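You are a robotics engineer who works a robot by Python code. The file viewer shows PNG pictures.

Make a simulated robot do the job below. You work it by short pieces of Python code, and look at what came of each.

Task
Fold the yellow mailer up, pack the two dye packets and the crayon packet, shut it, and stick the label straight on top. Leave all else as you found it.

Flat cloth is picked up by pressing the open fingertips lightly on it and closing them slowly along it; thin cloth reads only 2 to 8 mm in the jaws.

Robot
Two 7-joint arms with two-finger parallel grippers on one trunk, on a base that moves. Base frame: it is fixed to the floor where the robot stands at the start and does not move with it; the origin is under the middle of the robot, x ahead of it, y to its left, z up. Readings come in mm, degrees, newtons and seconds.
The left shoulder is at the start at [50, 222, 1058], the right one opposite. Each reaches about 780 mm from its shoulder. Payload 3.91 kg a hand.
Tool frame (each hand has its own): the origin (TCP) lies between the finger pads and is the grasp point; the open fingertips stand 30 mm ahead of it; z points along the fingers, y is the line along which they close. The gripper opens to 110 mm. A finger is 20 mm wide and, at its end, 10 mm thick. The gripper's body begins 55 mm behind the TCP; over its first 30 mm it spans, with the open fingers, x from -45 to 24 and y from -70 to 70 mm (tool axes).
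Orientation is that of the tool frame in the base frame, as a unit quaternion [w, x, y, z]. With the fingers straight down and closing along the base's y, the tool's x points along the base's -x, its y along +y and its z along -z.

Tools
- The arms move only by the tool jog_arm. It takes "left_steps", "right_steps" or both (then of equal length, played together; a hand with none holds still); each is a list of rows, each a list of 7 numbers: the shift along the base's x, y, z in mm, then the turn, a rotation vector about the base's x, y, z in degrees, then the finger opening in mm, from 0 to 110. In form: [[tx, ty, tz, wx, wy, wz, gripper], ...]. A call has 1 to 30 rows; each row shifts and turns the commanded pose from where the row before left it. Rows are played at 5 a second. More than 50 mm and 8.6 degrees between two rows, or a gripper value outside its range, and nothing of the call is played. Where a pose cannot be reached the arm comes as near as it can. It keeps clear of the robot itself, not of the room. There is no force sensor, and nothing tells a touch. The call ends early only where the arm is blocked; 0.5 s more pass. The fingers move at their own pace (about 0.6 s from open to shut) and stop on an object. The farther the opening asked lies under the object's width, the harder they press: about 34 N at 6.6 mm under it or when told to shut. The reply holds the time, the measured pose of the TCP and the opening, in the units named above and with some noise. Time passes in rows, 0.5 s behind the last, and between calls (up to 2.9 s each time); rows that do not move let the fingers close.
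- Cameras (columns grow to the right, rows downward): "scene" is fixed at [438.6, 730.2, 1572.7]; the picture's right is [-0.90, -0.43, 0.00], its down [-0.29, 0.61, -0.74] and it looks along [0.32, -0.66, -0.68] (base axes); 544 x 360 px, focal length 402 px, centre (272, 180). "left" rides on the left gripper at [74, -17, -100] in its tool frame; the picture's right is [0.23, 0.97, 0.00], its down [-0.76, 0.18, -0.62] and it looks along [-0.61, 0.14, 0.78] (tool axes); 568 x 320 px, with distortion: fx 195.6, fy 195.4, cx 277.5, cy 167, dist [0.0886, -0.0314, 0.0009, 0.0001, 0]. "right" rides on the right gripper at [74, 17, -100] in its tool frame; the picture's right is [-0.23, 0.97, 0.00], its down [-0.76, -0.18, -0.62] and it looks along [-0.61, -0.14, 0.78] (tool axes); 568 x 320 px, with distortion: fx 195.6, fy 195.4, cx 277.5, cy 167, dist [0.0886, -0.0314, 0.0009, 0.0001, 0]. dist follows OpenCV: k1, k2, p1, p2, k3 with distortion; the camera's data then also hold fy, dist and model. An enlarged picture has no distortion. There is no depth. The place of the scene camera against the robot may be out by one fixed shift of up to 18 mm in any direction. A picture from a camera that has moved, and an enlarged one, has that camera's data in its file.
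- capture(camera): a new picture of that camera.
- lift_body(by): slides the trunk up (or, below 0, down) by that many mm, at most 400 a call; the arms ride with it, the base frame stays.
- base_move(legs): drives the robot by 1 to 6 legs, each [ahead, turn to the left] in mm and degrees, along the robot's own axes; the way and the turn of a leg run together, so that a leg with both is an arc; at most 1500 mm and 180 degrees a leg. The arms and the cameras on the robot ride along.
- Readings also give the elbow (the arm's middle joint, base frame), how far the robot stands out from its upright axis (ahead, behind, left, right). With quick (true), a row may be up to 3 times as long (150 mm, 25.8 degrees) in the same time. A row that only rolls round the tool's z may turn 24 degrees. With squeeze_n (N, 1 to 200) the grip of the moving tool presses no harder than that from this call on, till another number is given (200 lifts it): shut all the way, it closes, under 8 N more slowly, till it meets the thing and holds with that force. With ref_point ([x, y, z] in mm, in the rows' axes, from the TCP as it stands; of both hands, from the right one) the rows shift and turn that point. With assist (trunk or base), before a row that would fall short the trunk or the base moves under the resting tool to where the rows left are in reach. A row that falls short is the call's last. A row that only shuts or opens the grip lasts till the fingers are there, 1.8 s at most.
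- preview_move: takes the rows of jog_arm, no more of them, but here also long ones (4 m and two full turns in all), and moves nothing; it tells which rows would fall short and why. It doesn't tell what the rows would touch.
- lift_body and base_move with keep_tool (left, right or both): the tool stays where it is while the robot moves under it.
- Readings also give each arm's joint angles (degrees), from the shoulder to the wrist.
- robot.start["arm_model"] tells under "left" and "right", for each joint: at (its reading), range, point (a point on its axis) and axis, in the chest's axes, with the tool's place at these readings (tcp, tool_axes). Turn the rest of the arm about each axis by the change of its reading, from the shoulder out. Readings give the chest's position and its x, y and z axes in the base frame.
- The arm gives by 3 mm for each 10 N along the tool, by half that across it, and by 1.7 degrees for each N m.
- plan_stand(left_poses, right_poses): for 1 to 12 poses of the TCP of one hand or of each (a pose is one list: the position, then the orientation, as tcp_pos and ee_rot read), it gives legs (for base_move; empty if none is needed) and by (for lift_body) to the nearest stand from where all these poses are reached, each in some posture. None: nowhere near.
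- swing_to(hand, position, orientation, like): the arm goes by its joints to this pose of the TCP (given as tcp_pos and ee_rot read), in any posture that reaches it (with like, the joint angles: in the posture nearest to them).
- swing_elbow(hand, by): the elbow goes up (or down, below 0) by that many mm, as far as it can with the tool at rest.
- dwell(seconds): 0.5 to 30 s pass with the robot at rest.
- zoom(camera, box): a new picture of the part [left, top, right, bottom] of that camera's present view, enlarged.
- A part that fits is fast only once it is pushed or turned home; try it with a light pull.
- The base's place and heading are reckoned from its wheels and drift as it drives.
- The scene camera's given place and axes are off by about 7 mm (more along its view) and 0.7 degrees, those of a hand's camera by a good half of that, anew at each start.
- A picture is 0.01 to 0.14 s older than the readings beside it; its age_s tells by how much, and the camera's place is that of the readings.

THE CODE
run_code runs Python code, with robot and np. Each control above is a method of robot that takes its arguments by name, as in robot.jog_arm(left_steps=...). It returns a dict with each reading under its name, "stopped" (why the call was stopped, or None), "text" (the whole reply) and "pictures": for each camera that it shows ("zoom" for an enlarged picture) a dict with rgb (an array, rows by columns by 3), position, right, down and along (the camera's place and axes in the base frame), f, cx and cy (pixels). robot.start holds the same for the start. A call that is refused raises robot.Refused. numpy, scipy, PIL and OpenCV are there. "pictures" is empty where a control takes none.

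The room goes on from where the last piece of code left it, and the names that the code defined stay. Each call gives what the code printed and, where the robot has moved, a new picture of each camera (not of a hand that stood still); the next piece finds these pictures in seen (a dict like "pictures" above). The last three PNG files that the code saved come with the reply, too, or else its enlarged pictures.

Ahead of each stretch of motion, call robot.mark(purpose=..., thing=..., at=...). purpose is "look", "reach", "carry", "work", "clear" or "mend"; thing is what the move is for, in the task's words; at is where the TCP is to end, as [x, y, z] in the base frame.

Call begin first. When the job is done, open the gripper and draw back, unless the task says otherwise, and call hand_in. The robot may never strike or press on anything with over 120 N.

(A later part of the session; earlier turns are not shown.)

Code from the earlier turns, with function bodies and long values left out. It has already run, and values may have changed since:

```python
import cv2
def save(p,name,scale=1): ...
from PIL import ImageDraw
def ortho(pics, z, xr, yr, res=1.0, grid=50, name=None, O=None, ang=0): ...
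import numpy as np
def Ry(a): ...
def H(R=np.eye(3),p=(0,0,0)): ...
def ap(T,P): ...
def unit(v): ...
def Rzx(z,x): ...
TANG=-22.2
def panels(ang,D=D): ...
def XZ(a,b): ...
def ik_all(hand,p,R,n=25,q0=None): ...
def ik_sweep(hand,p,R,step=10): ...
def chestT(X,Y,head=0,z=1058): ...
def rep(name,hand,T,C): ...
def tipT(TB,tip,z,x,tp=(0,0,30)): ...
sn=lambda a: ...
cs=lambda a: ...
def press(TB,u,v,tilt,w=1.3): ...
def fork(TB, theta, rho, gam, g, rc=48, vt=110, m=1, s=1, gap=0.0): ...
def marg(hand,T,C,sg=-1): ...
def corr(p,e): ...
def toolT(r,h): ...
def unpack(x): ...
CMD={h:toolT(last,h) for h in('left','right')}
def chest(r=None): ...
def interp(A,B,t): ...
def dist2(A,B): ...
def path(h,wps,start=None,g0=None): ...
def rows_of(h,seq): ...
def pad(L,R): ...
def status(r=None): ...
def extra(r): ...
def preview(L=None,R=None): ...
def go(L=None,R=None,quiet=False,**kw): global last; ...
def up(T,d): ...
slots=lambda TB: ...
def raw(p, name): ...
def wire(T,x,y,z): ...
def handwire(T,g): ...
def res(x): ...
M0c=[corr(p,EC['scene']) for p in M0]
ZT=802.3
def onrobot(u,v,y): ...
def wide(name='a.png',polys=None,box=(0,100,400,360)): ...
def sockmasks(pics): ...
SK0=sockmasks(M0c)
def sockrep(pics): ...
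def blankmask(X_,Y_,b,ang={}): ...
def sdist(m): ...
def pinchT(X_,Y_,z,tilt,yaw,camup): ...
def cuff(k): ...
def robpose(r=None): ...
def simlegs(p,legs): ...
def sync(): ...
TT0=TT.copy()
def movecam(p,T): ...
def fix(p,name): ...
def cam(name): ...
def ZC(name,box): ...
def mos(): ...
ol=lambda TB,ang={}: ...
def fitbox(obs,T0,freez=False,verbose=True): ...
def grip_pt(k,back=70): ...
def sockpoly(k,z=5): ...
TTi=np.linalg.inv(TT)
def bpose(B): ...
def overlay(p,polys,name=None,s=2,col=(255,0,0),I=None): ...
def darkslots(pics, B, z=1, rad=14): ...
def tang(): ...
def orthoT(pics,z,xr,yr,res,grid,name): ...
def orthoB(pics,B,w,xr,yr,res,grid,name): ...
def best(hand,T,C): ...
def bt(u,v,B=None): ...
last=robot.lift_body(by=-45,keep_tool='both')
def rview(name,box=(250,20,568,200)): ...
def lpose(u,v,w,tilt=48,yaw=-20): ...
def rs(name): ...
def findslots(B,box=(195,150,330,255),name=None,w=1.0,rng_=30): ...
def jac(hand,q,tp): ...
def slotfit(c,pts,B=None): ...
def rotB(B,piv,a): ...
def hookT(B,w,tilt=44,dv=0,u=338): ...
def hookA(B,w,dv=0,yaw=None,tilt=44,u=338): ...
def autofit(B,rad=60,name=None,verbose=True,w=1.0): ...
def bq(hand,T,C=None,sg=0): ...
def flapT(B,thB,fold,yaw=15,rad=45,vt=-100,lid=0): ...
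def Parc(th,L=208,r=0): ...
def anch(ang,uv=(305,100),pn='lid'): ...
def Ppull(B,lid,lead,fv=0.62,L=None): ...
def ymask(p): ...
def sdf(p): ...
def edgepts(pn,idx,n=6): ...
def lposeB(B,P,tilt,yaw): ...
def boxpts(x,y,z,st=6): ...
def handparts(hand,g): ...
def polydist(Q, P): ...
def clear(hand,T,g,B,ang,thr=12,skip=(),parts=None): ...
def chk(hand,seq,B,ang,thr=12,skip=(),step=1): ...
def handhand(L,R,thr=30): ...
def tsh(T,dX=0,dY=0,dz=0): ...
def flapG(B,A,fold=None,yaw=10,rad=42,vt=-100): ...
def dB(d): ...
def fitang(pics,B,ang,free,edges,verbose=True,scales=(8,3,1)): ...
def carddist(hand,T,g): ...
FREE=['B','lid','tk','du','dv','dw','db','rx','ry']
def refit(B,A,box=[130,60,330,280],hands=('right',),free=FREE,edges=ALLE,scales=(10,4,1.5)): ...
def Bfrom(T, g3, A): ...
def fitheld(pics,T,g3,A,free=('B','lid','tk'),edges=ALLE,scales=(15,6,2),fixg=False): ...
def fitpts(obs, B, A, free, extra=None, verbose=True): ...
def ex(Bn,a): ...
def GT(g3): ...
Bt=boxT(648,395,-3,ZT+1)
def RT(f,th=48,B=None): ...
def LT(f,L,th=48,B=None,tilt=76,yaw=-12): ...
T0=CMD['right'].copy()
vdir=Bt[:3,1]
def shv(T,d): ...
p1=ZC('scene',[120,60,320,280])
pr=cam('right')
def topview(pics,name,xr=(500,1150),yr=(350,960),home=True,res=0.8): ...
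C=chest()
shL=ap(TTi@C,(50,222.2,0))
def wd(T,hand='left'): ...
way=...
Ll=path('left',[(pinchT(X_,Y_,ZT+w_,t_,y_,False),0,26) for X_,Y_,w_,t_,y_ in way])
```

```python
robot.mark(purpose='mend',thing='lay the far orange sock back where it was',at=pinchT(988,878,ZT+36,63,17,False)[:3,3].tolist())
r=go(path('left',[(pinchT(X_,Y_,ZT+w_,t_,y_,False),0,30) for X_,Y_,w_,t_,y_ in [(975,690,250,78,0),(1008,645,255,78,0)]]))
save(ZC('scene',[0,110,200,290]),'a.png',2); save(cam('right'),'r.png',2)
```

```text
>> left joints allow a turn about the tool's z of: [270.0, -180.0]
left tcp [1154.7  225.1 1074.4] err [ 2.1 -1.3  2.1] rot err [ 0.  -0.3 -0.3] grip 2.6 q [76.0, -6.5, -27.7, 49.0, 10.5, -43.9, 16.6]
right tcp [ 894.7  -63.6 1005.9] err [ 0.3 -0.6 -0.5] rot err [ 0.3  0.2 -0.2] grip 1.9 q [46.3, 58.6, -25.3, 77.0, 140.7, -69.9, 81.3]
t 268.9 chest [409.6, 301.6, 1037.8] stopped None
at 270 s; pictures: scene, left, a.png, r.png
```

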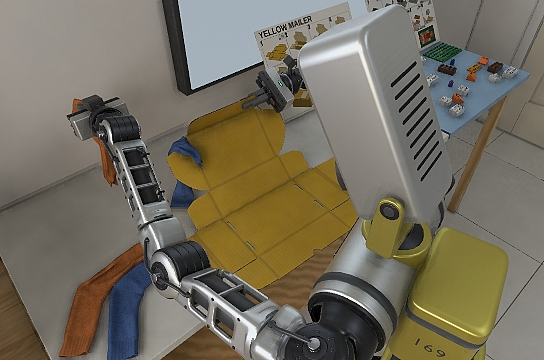

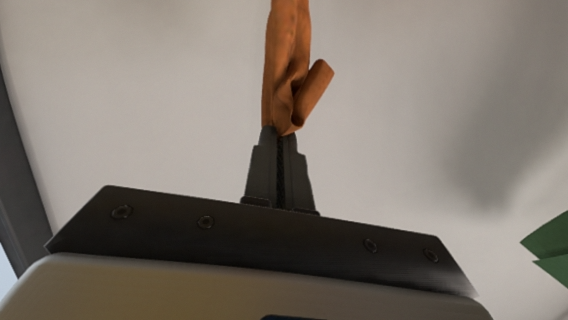

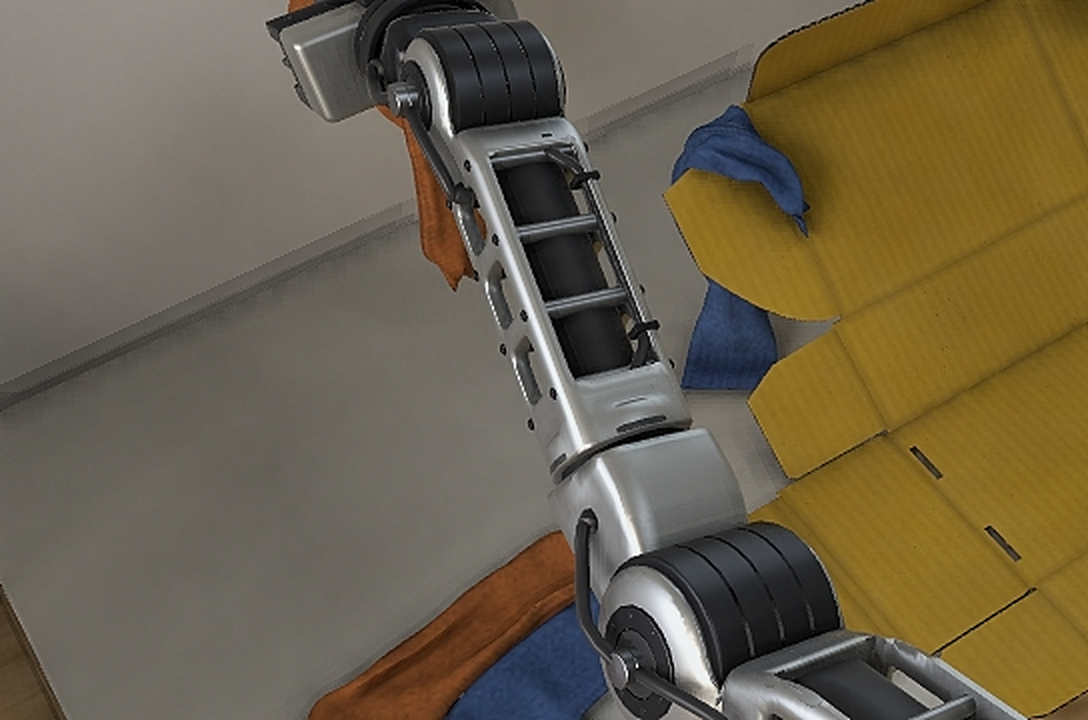

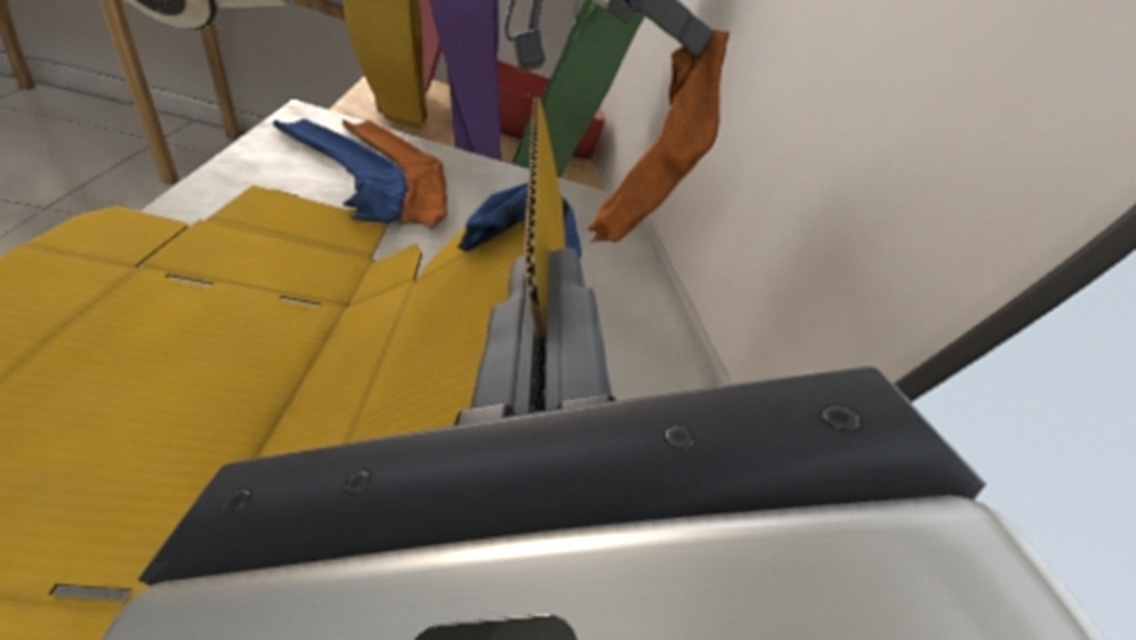

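```python
way=[(1024,652,228,78,1),(1036,692,182,78,3),(1036,740,138,78,6),(1028,790,98,76,10),(1009,838,60,70,14),(990,874,34,63,17)]
print([round(wd(pinchT(X_,Y_,ZT+w_,t_,y_,False))) for X_,Y_,w_,t_,y_ in way])
Ll=path('left',[(pinchT(X_,Y_,ZT+w_,t_,y_,False),0,24) for X_,Y_,w_,t_,y_ in way]); preview(Ll)
r=go(Ll)
save(ZC('scene',[0,160,180,340]),'a.png',2); save(cam('right'),'r.png',2)
```

```text
[560, 570, 575, 579, 580, 583]
preview 16 rows: every row is in reach
>> left joints allow a turn about the tool's z of: [190.0, -170.0]
left tcp [1228.8  437.4  859.7] err [2.8 0.6 1.9] rot err [-0.3  0.1 -0.3] grip 2.6 q [74.6, 3.2, -22.8, 13.9, 15.6, -24.7, 8.4]
right tcp [ 894.6  -63.6 1006.3] err [ 0.2 -0.6 -0.1] rot err [ 0.4  0.4 -0.2] grip 1.9 q [46.4, 58.6, -25.3, 77.0, 140.7, -69.9, 81.4]
t 276.5 chest [409.5, 301.6, 1037.8] stopped None
at 277 s; pictures: scene, left, a.png, r.png
```

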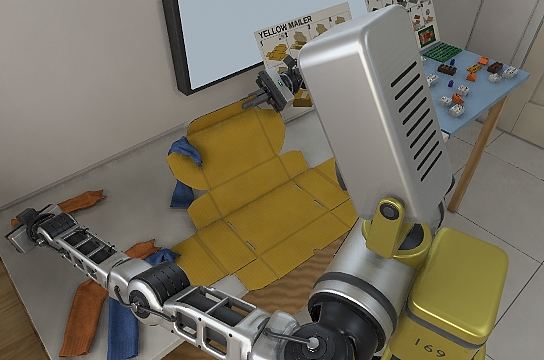

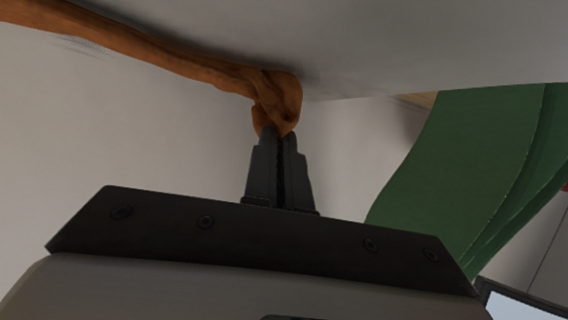

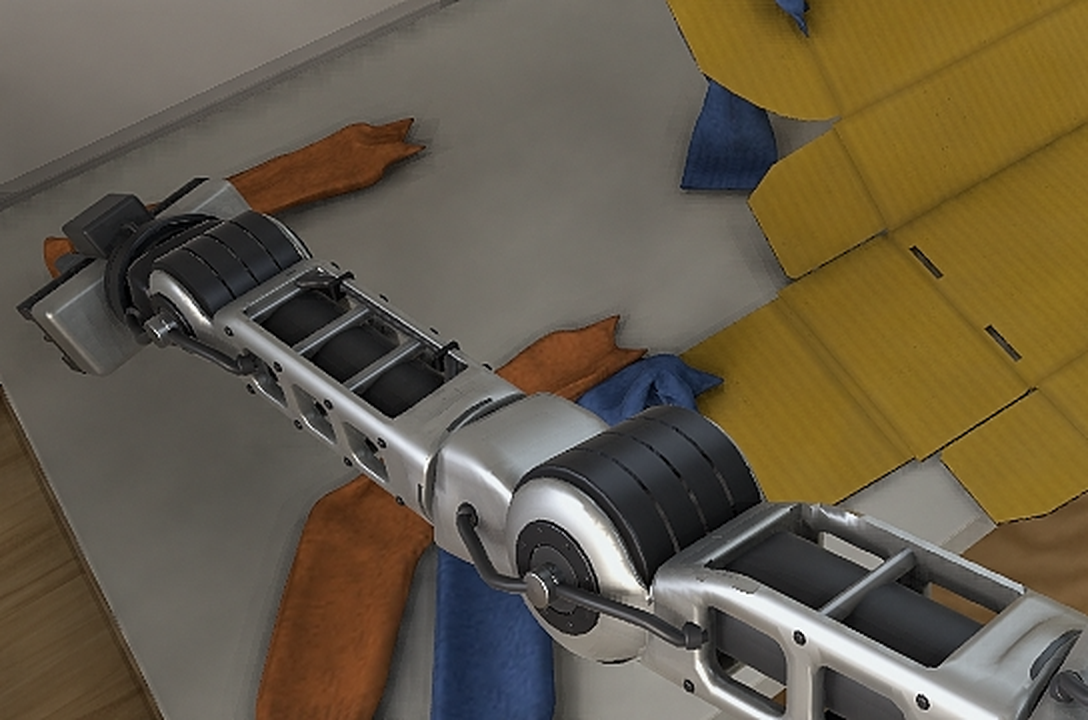

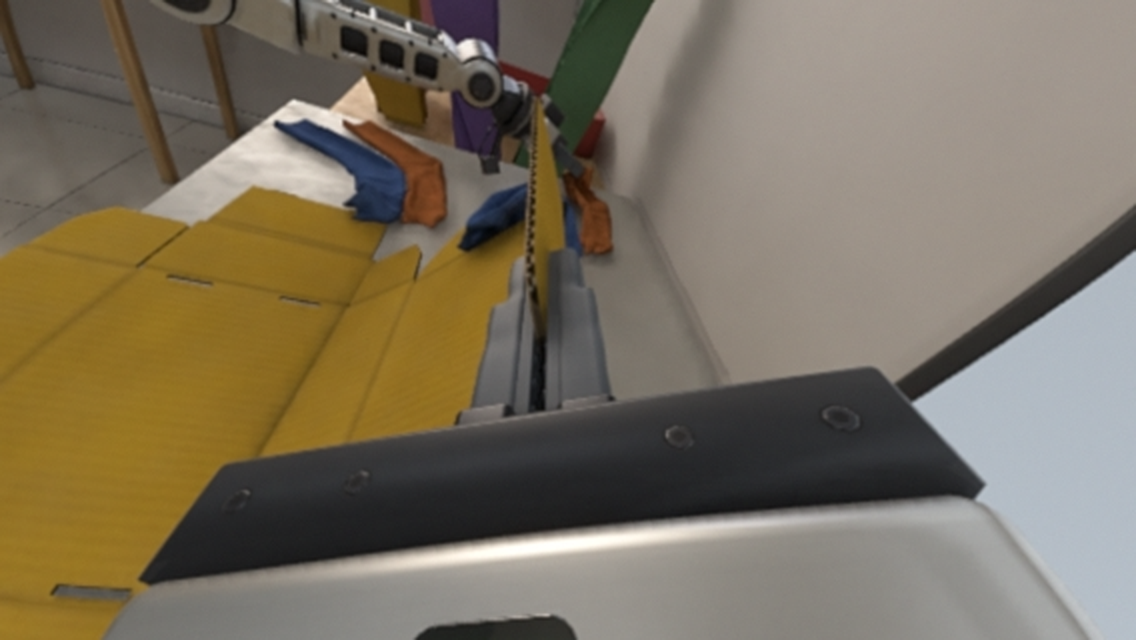

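```python
way=[(1002,872,78,68,17),(1000,886,70,68,17),(996,868,34,64,17),(996,858,26,62,17)]
print([round(wd(pinchT(X_,Y_,ZT+w_,t_,y_,False))) for X_,Y_,w_,t_,y_ in way],clear('left',pinchT(996,858,ZT+26,62,17,False),3,Bt,{},25))
Ll=path('left',[(pinchT(X_,Y_,ZT+w_,t_,y_,False),0,16) for X_,Y_,w_,t_,y_ in way]); preview(Ll)
r=go(Ll)
save(cam('left'),'l.png',2)
```

```text
[582, 585, 586, 588] [('cam', 'table', 5)]
preview 9 rows: left hand would fall short: row 9 (row 9: the arm is stretched; short by 12.0 mm and 2.0 degrees; the last pose is in reach with the trunk moved by -50.0 mm; with assist the robot looks for a place from which the rows are in reach)
>> left hand out of reach, approached as far as the arm can: row 8 (row 8: the arm is stretched; short by 6.0 mm and 1.0 degrees)
>> left joints allow a turn about the tool's z of: [200.0, -160.0]
left tcp [1231.1  432.2  863.3] err [ 5.2 12.5 13.1] rot err [ 0.  -2.5  0.2] grip 2.6 q [77.4, 2.1, -34.2, 8.1, 23.3, -20.0, 11.6]
right tcp [ 894.7  -63.6 1006.1] err [ 0.3 -0.6 -0.3] rot err [ 0.3  0.4 -0. ] grip 1.9 q [46.2, 58.5, -25.3, 77.0, 140.7, -69.9, 81.2]
t 280.3 chest [410.1, 302.1, 1040.3] stopped None
at 281 s; pictures: scene, left, l.png
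```

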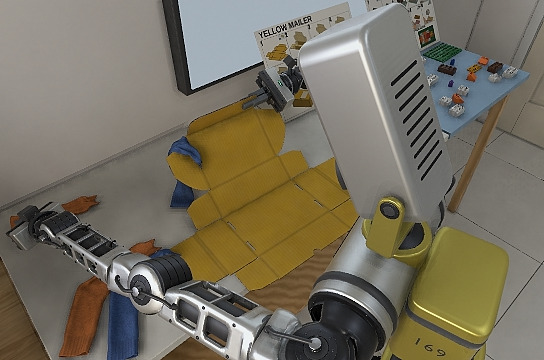

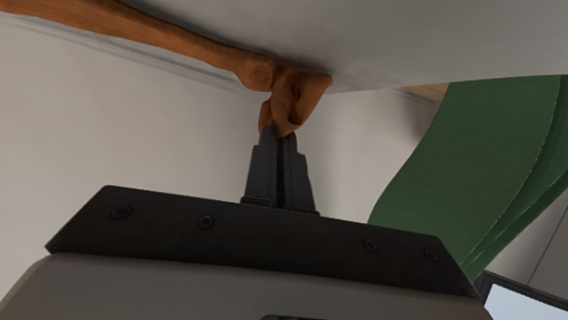

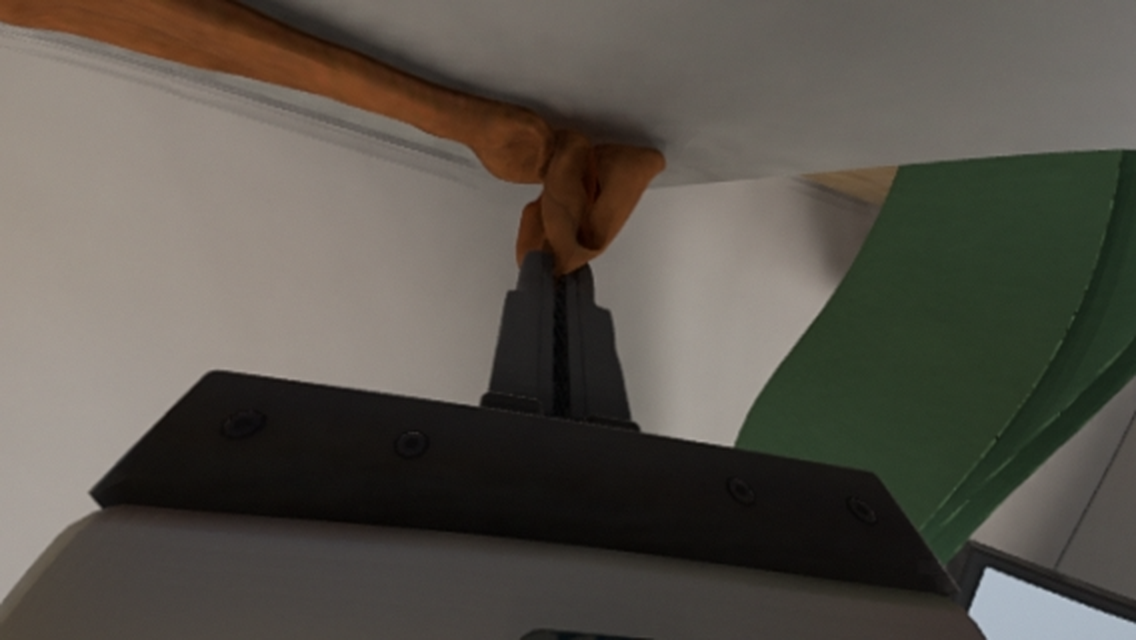

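```python
CMD['left']=toolT(last,'left'); T0=CMD['left'].copy()
Tn=pinchT(860,745,ZT+140,68,-15,False)
robot.mark(purpose='mend',thing='let go of the far orange sock',at=Tn[:3,3].tolist())
r=go(path('left',[(tsh(T0,-4,-1,0),45,20),(tsh(T0,-8,-2,1),50,20),(tsh(T0,-30,-10,45),40,30),(Tn,0,45)]))
pm=mos(); topview(pm,'a.png')
def sockmasks(pics):
    I=np.array(orthoT(pics,ZT+4,(500,1150),(400,1000),1.0,0,None)); hsv=cv2.cvtColor(I,cv2.COLOR_RGB2HSV)
    h_,s_,v_=[hsv[...,i].astype(int) for i in range(3)]; out=[]
    for nm,m in(('blue',(h_>100)&(h_<120)&(s_>80)),('orange',(h_>3)&(h_<15)&(s_>140))):
        m=cv2.morphologyEx(m.astype(np.uint8),cv2.MORPH_OPEN,np.ones((3,3))); n,lab,st,cen=cv2.connectedComponentsWithStats(m)
        for i in range(1,n):
            if st[i,4]>4000:
                r_,c_=np.nonzero(lab==i);P=np.stack([1150-r_,1000-c_],1).astype(float)
                w_,v=np.linalg.eigh(np.cov(P.T));a=np.degrees(np.arctan2(v[0,1],v[1,1]));a=(a+90)%180-90
                out.append((P.mean(0),a,len(P),nm,P))
    out.sort(key=lambda k:k[0][0]);return out
_=sockrep(pm)
p1=ZC('scene',[130,70,340,290]); save(p1,'b.png',2); pl=cam('left'); save(pl,'l.png',2); pr=cam('right')
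```

```text
>> left joints allow a turn about the tool's z of: [330.0, -210.0]
left tcp [1060.1  377.9  964. ] err [ 0.4 -1.5  2.2] rot err [-0.3 -0.1 -0.1] grip 0.4 q [53.5, 32.8, -34.4, 92.0, 51.6, -51.9, 4.4]
right tcp [ 894.6  -63.6 1006.2] err [ 0.2 -0.6 -0.2] rot err [ 0.3  0.4 -0. ] grip 1.9 q [46.3, 58.5, -25.3, 76.9, 140.7, -69.9, 81.3]
t 283.2 chest [409.1, 302.5, 1039.0] stopped None
orange was [792.  779.6] now [679.  888.7] shift [-113.   109.1] 157.1 turn -66.6 area 19753 4529 Y range 853.0 931.0
blue was [673.1 779.9] now [689.8 734.5] shift [ 16.7 -45.4] 48.3 turn -35.9 area 19273 10923 Y range 632.0 820.0
orange was [792.  779.6] now [765.5 715.8] shift [-26.6 -63.8] 69.1 turn -6.8 area 19753 5464 Y range 654.0 776.0
blue was [916.5 790. ] now [863.1 521.7] shift [ -53.4 -268.3] 273.6 turn -51.7 area 17687 4587 Y range 488.0 567.0
orange was [1034.   779.8] now [1015.7  872.4] shift [-18.3  92.6] 94.4 turn -24.7 area 19037 8838 Y range 760.0 938.0
at 288 s; pictures: scene, left, a.png, b.png, l.png
```

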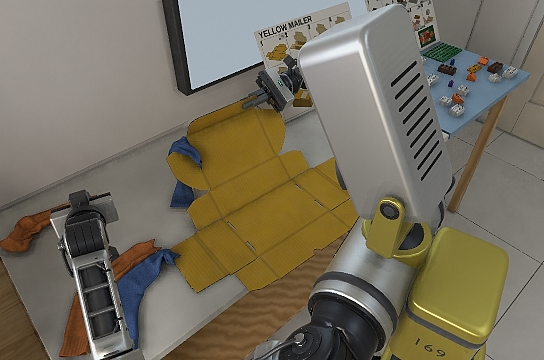

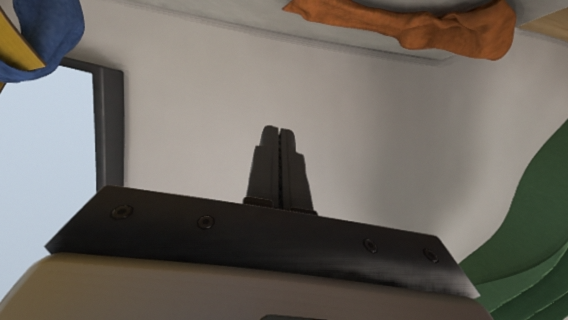

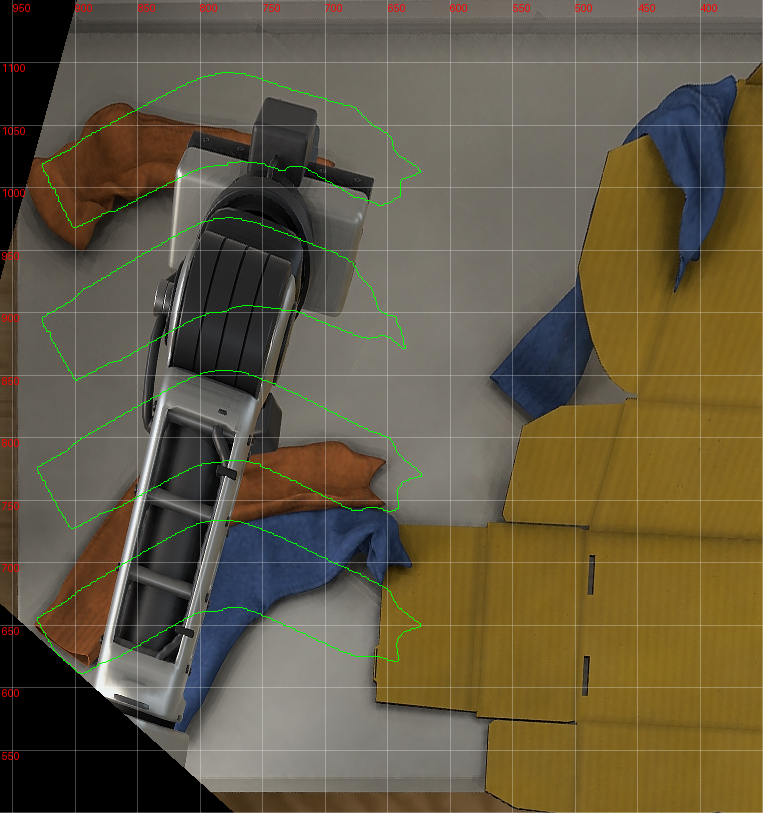

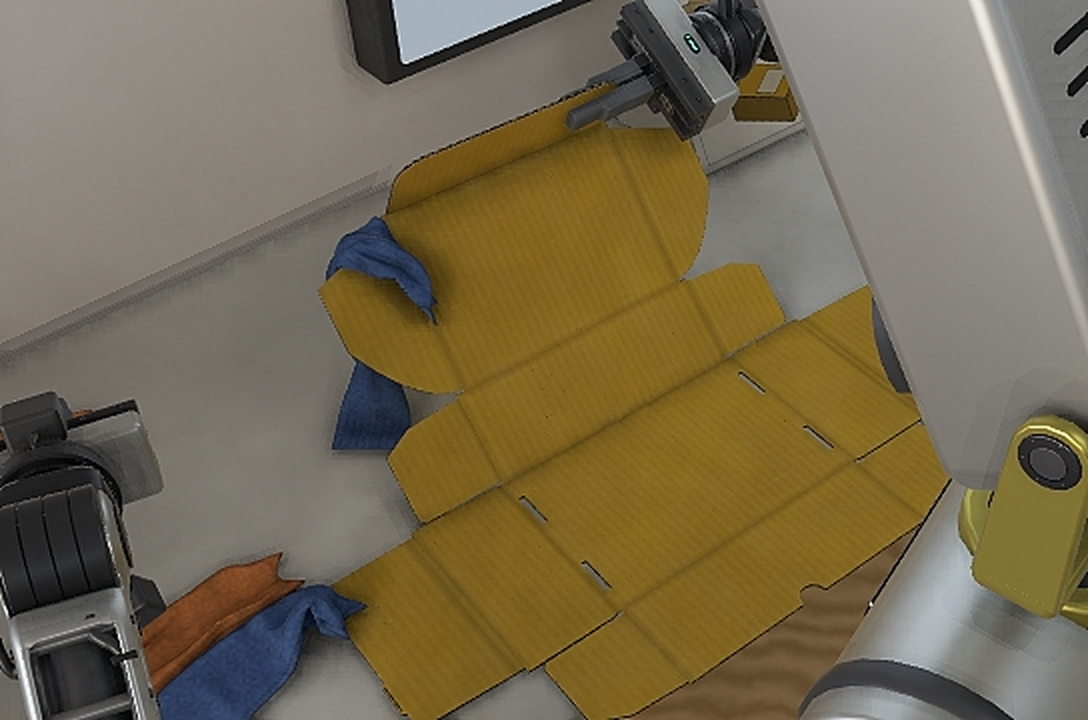

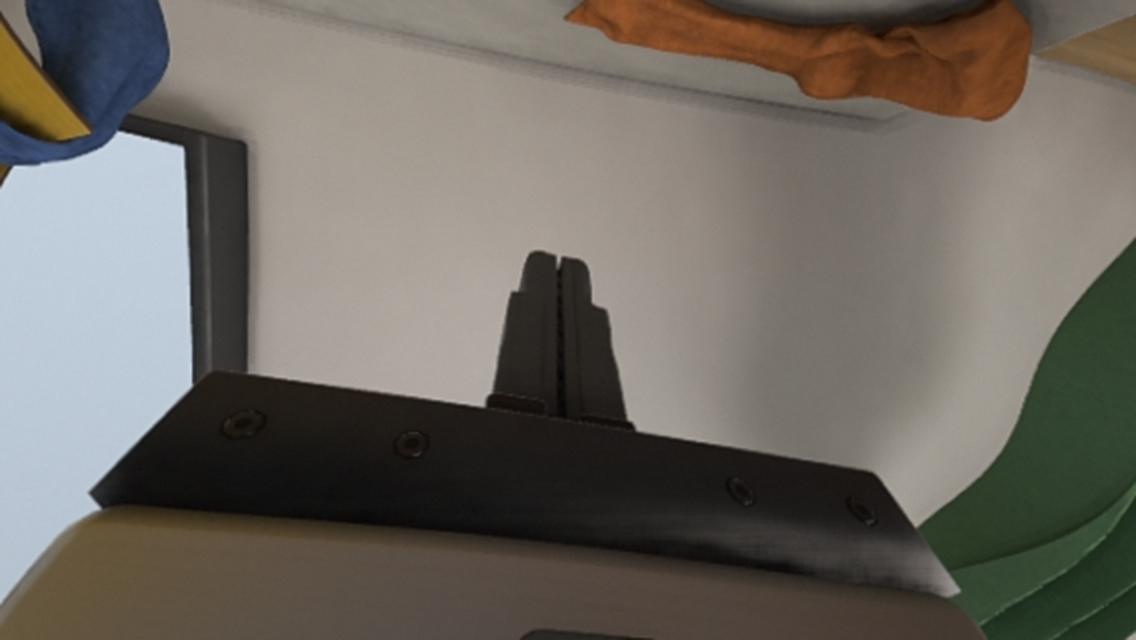

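```python
Tr=toolT(last,'right')
obs=[(p1,(533,508),'base',(40.4,111.5)),(p1,(596,574),'base',(-40.4,111.5)),(p1,(751,382),'base',(40.4,-111.5)),(p1,(818,436),'base',(-40.4,-111.5)),
 (p1,(319,291),'dL',(275.5,177)),(p1,(355,357),'dL',(221.5,177)),(p1,(756,265),'eBR',(137,-187.5)),(p1,(388,458),'eBL',(137,187.5)),(p1,(331,586),'iL',(71,280)),(p1,(387,211),'tk',(305,103.5)),(p1,(466,395),'lid',(155.5,108.5)),(p1,(680,280),'lid',(155.5,-108.5)),(p1,(500,486),'base',(77,117.5))]
A6,B6=fitpts(obs,Bt,{'B':45,'lid':0,'tk':72},FREE+['dL'],ex)
G=np.linalg.inv(B6@panels(A6)['tk'][0])@Tr; print(G.round(2), bpose(B6),(TTi@B6)[:3,2].round(2))
overlay(p1,ol(B6,A6),'a.png'); overlay(pl,ol(B6,A6),'l.png'); overlay(pr,ol(B6,A6),'r.png')
```

```text
{'B': 41.0, 'lid': 9.2, 'tk': 69.9, 'du': 6.6, 'dv': -24.4, 'dw': -10.1, 'db': -0.5, 'rx': -0.9, 'ry': -0.4, 'dL': 0.9} res [  2.   0.  -0.  -0.   0.  -0.  -2.   0.   2.  -1.  -3.  -2.   1.  -1.   1.   1. -10.   8.   2.   7.  -1.  -3.  -1.   1.   2.  -2.   0.  -1.   0.]
[[  1.   -0.   -0.1 356.9]
 [  0.1  -0.    1.  -82.5]
 [ -0.   -1.    0.    0.1]
 [  0.    0.    0.    1. ]] [653.3 370.3  -3.5 793.2] [-0.  0.  1.]
at 288 s; pictures: a.png, l.png, r.png
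```

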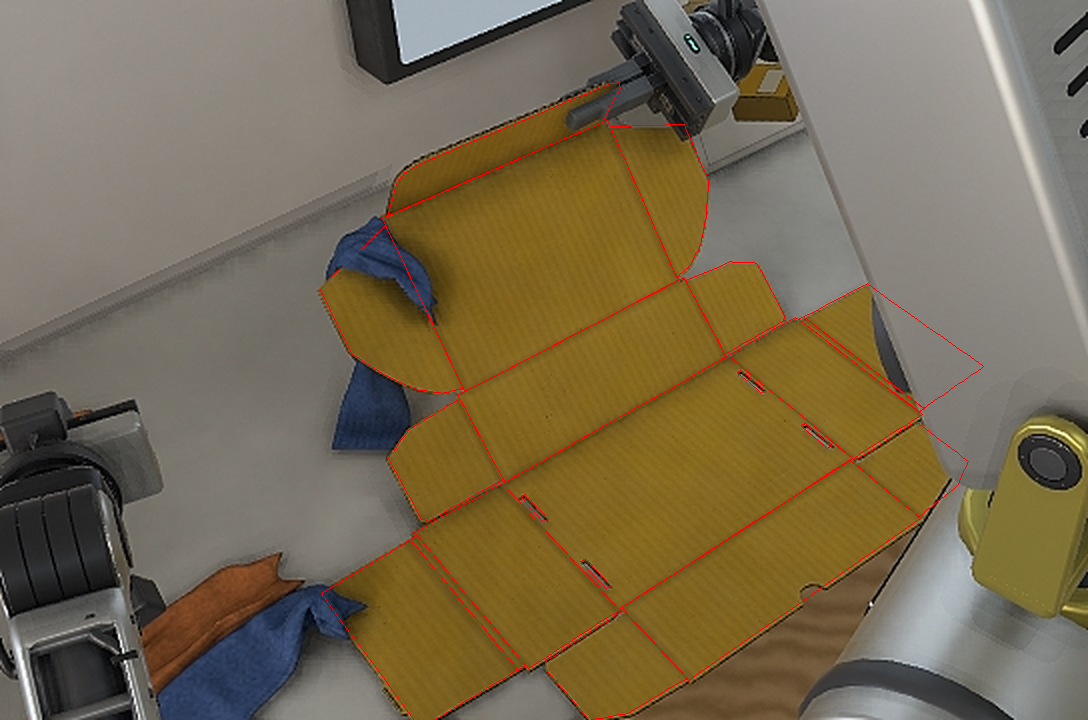

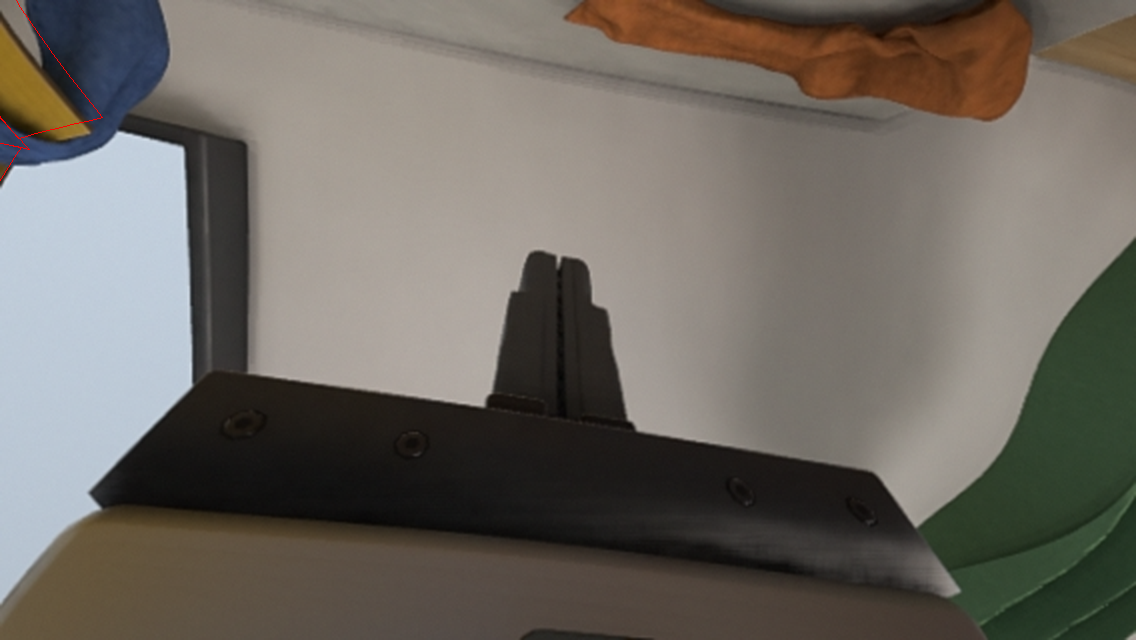

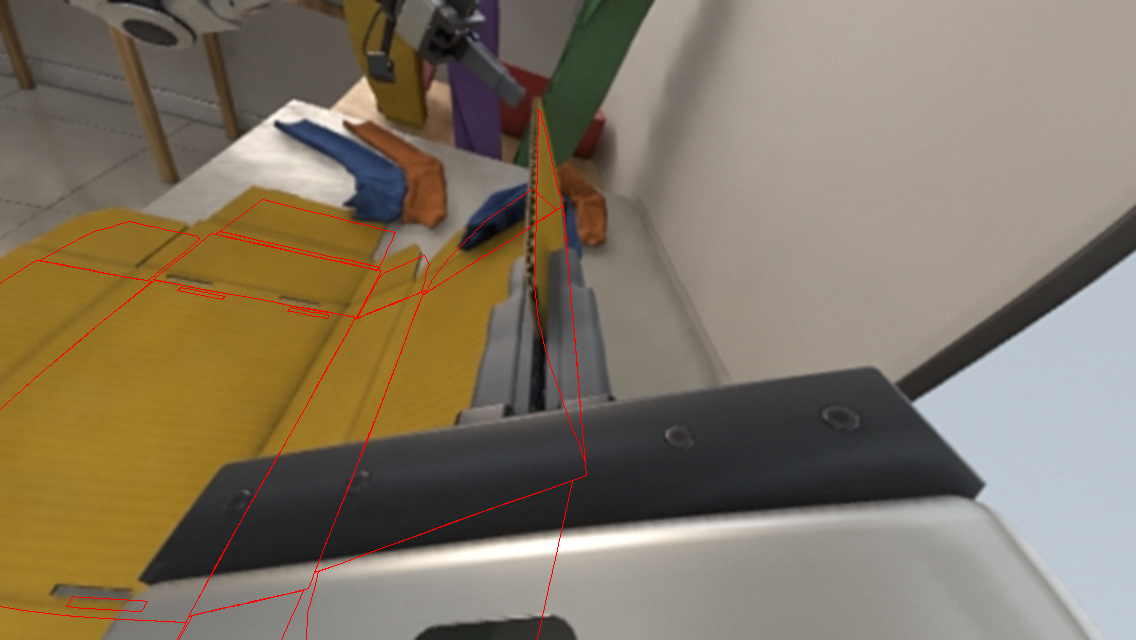

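```python
obs2=[o for o in obs if o[2]!='iL']+[(pr,(190,279),'base',(-40.4,111.5)),(pr,(300,300),'base',(40.4,111.5)),(pr,(92,592),'base',(40.4,-111.5)),(pl,(90,134),'dL',(275.5,177)),(pr,(417,244),'eBL',(137,187.5))]
A6,B6=fitpts(obs2,Bt,{'B':45,'lid':0,'tk':72},FREE+['dL'],ex)
G=np.linalg.inv(B6@panels(A6)['tk'][0])@Tr; print(G.round(2), bpose(B6),(TTi@B6)[:3,2].round(2))
overlay(p1,ol(B6,A6),'a.png'); overlay(pr,ol(B6,A6),'r.png')
save(ZC('scene',[158,125,218,200]),'b.png',2)
```

```text
{'B': 42.4, 'lid': 8.5, 'tk': 68.5, 'du': -0.3, 'dv': -20.4, 'dw': -1.5, 'db': -0.2, 'rx': -0.3, 'ry': 0.9, 'dL': 1.1} res [ 2.  1.  1. -1.  2.  0.  1. -1. -0. -2. -4. -3.  2. -1. -0.  2.  0.  6. -1. -2. -0.  2.  2. -1. -0.  0.  0.  2.  1. -2. -0.  0.  0.  1. -0.  1. -0.]
[[  1.    0.   -0.1 350.1]
 [  0.1  -0.    1.  -85.5]
 [  0.   -1.   -0.   -0.1]
 [  0.    0.    0.    1. ]] [646.6 374.7  -3.2 801.8] [0. 0. 1.]
at 292 s; pictures: a.png, r.png, b.png
```

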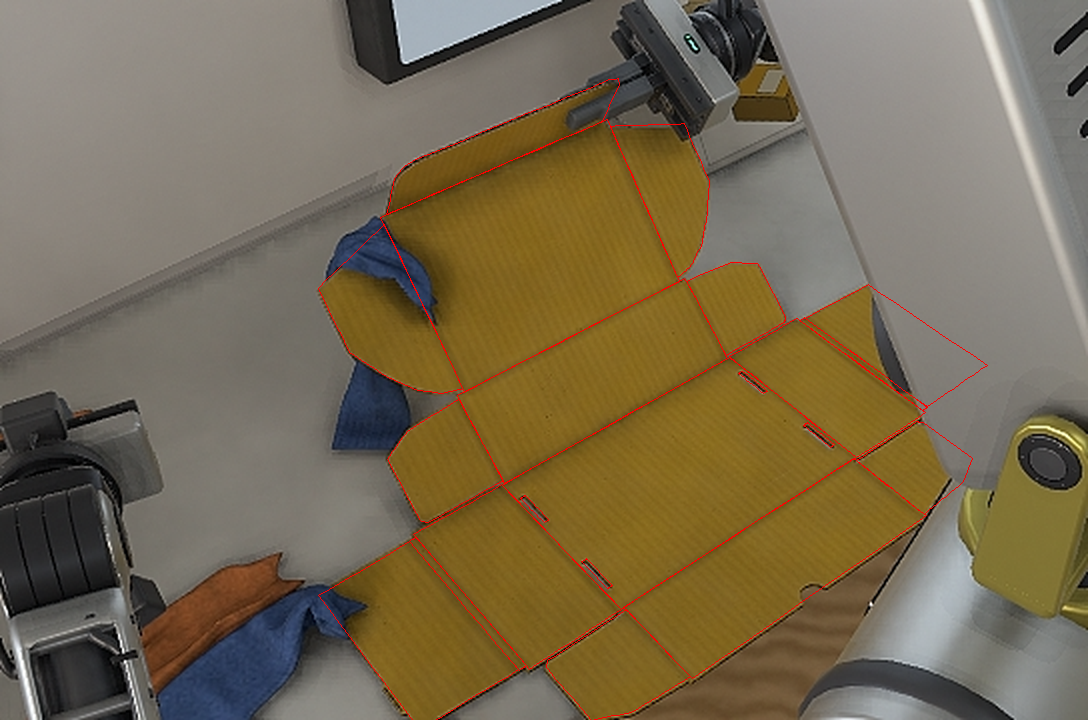

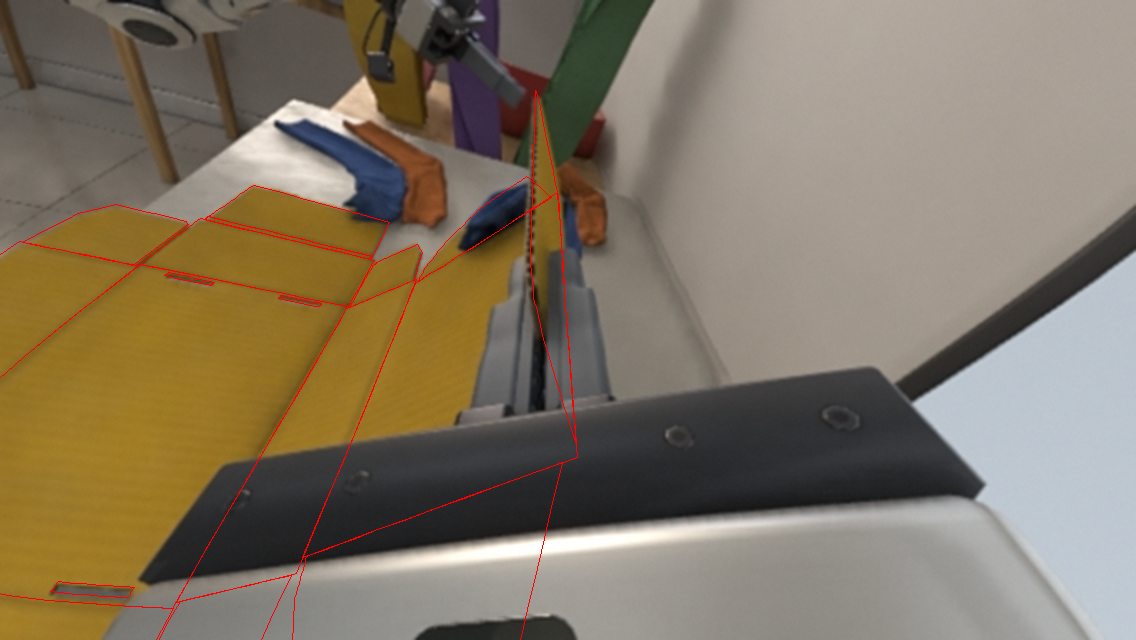

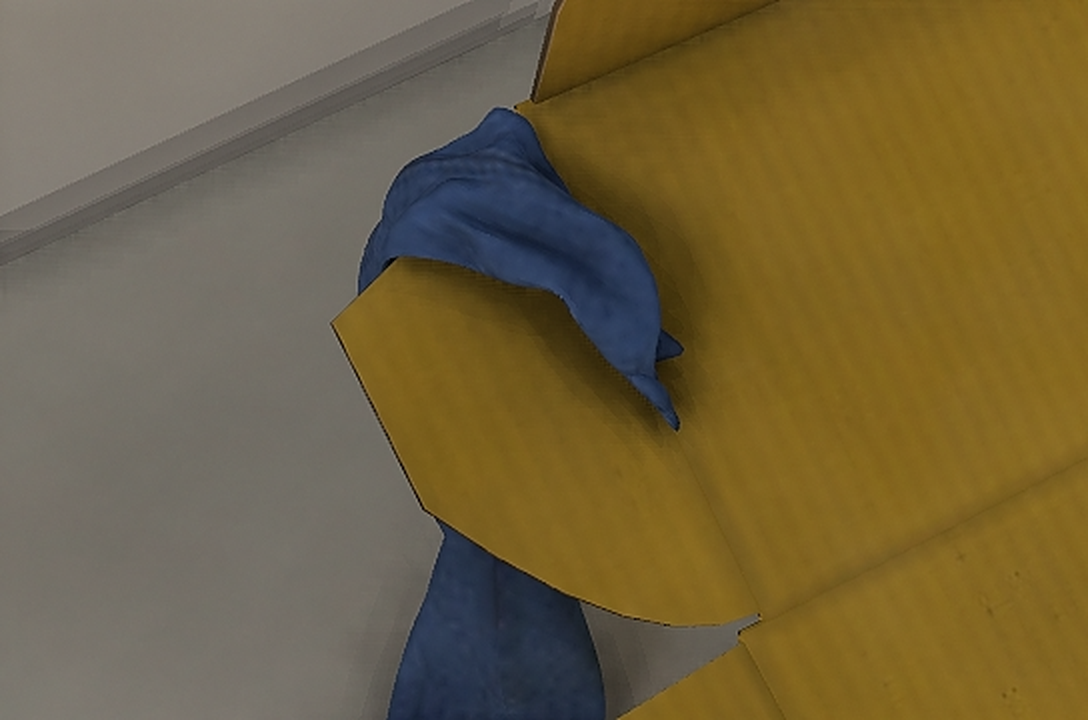

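```python
TL=B6@panels(A6)['lid'][0]
def scoopL(phi,r=46,u=232,a=36,off=12,n0=None,back=0):
    e=np.array([0,cs(phi),sn(phi)]);m=np.array([0,-sn(phi),cs(phi)])
    c=np.array([u,108.5,0])+r*e-off*m
    if n0 is not None: c[2]=n0
    z=TL[:3,:3]@unit(np.array([0.05,-cs(a),-sn(a)])); R=Rzx(z,(0,0,-1))
    return H(R,ap(TL,c)-z*(30+back))
Ws=[(scoopL(0,r=52,n0=-31,back=50),0,45),(scoopL(0,r=52,n0=-31),0,25)]+[(scoopL(p_,r=52 if p_<50 else 47),0,16) for p_ in(10,30,50,70,90,110,130,148)]
Ll=path('left',Ws)
print(bq('left',Ws[1][0],sg=-1),bq('left',Ws[-1][0],sg=-1))
n0=len(path('left',Ws[:2])); chk('left',Ll[:n0],B6,A6,10); print('--',n0); chk('left',Ll[n0:],B6,A6,14,skip=('dL',))
for p_ in(50,90,130,148): print(p_,clear('left',scoopL(p_,r=47),0,B6,dict(A6,dL=p_),6))
handhand(Ll,None); preview(Ll)
```

```text
(33, [74, 19, -74, 62, 130, -42, -65]) (35, [87, 21, -92, 84, 129, -22, -44])
left 6 [('f-', 'dL', 3)]
left 7 [('f-', 'dL', 1)]
-- 8
50 [('f-', 'dL', 0)]
90 [('f-', 'dL', 4)]
130 []
148 []
hand-hand min 144 at row 22
preview 23 rows: every row is in reach
at 295 s; pictures: scene
```

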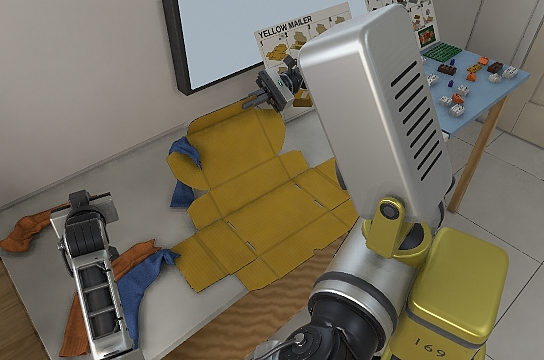

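```python
Ws=[(scoopL(0,r=52,n0=-37,back=50),0,45),(scoopL(0,r=52,n0=-37),0,25)]+[(scoopL(p_,r=52 if p_<50 else 47,off=12 if p_<100 else 6),0,16) for p_ in(10,30,50,70,90,110,130,146)]
Ll=path('left',Ws)
robot.mark(purpose='mend',thing='fold the left dust flap to open the crease that holds the blue sock',at=Ll[-1][0][:3,3].tolist())
r=go(Ll)
p1=ZC('scene',[130,70,340,290]); overlay(p1,ol(B6,dict(A6,dL=146)),'a.png'); save(cam('right'),'r.png',2); save(cam('left'),'l.png',2)
```

```text
>> left joints allow a turn about the tool's z of: [140.0, -210.0]
left tcp [915.9 132.8 940.2] err [0.6 4.4 0.3] rot err [-0.  -0.   0.5] grip 0.0 q [56.4, 10.1, -46.5, 83.6, 81.3, -52.9, -31.3]
right tcp [ 892.8  -67.9 1005.6] err [-1.6 -4.9 -0.8] rot err [-1.2  1.   0.4] grip 2.0 q [47.4, 58.8, -26.0, 75.8, 139.8, -71.8, 81.4]
t 300.1 chest [409.5, 302.0, 1041.1] stopped None
at 302 s; pictures: scene, right, left, a.png, r.png, l.png
```

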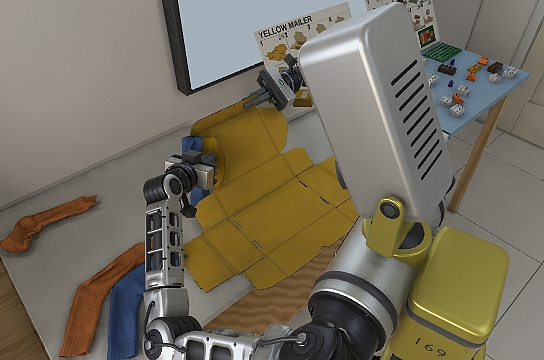

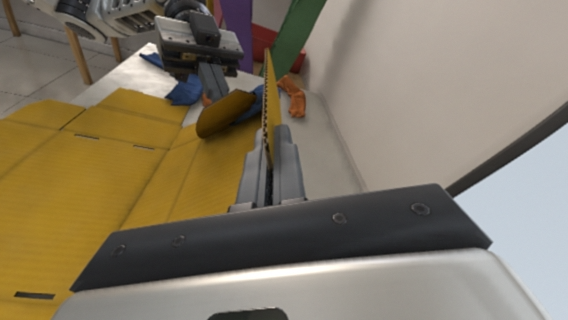

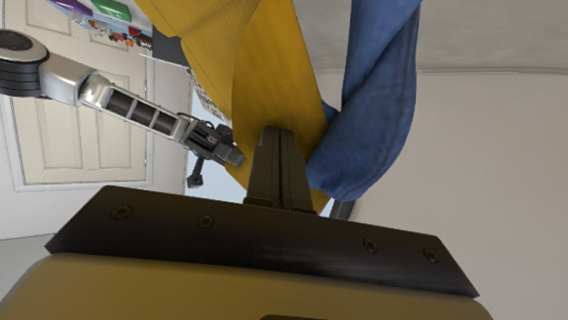

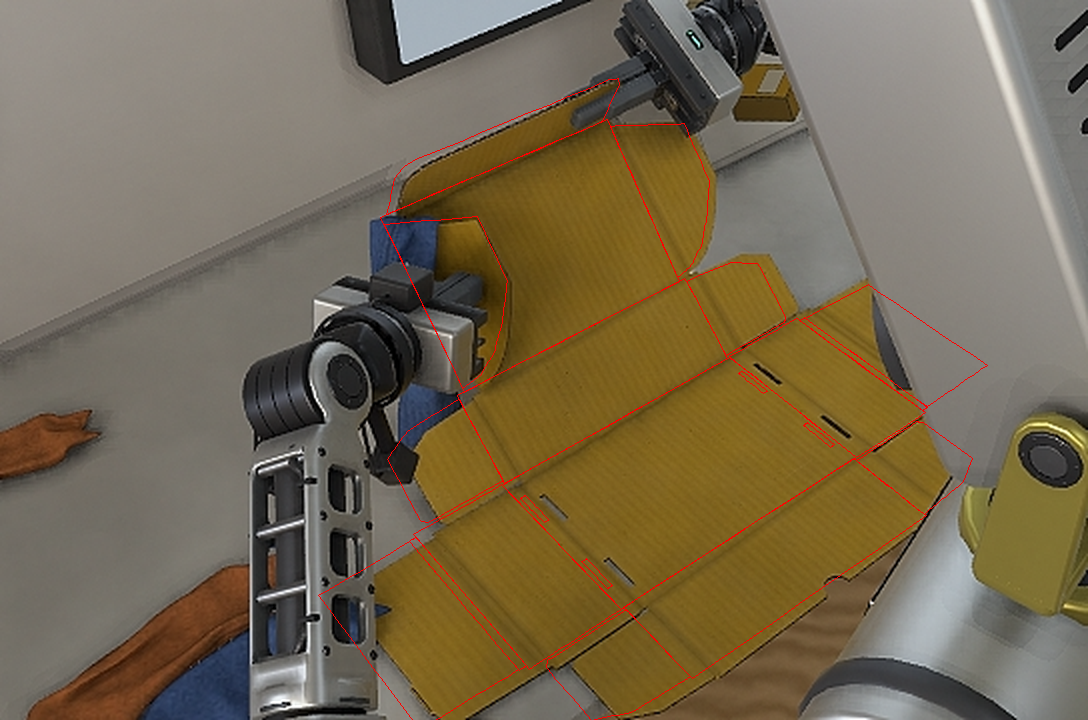

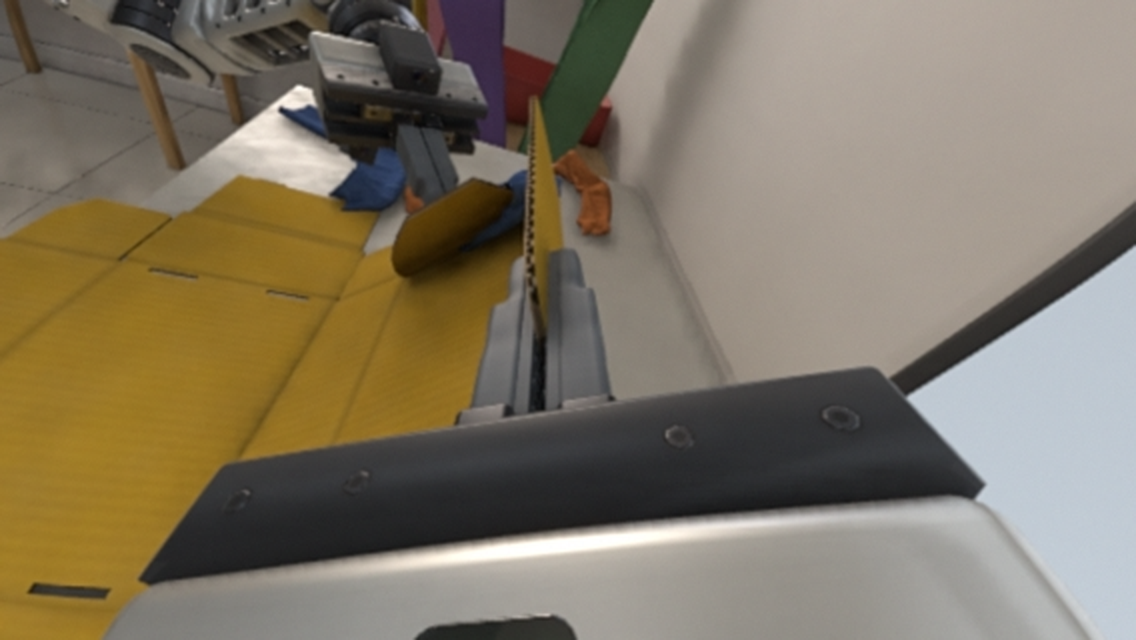

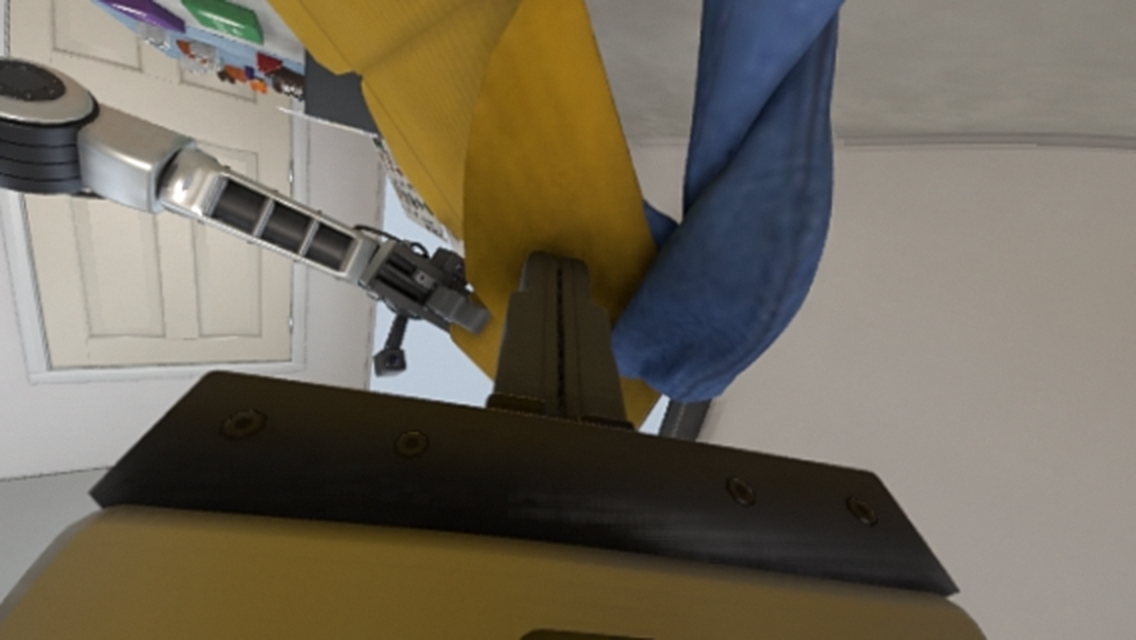

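```python
T0=CMD['left'].copy()
T1=T0.copy(); T1[:3,3]+=-T0[:3,2]*45+TL[:3,2]*8
T2=T0.copy(); T2[:3,3]+=-T0[:3,2]*105+B6[:3,:3]@np.array([35,10,-8.])
r=go(path('left',[(T1,0,15),(T2,70,25)]))
p1=ZC('scene',[130,70,340,290]); pl=cam('left'); pr=cam('right'); save(p1,'a.png',2); save(pr,'r.png',2); save(pl,'l.png',2)
```

```text
>> left joints allow a turn about the tool's z of: [130.0, -210.0]
left tcp [942.4 221.2 966.2] err [ 0.4  0.3 -0.3] rot err [-0.4 -0.1 -0.1] grip 69.8 q [56.4, 19.9, -38.6, 86.0, 91.6, -60.9, -37.6]
right tcp [ 895.9  -63.5 1005.9] err [ 1.5 -0.5 -0.5] rot err [ 0.2  0.5 -0. ] grip 2.1 q [46.3, 58.5, -25.4, 76.9, 140.6, -70.1, 81.2]
t 306.5 chest [409.6, 301.8, 1041.1] stopped None
at 307 s; pictures: scene, right, left, a.png, r.png, l.png
```

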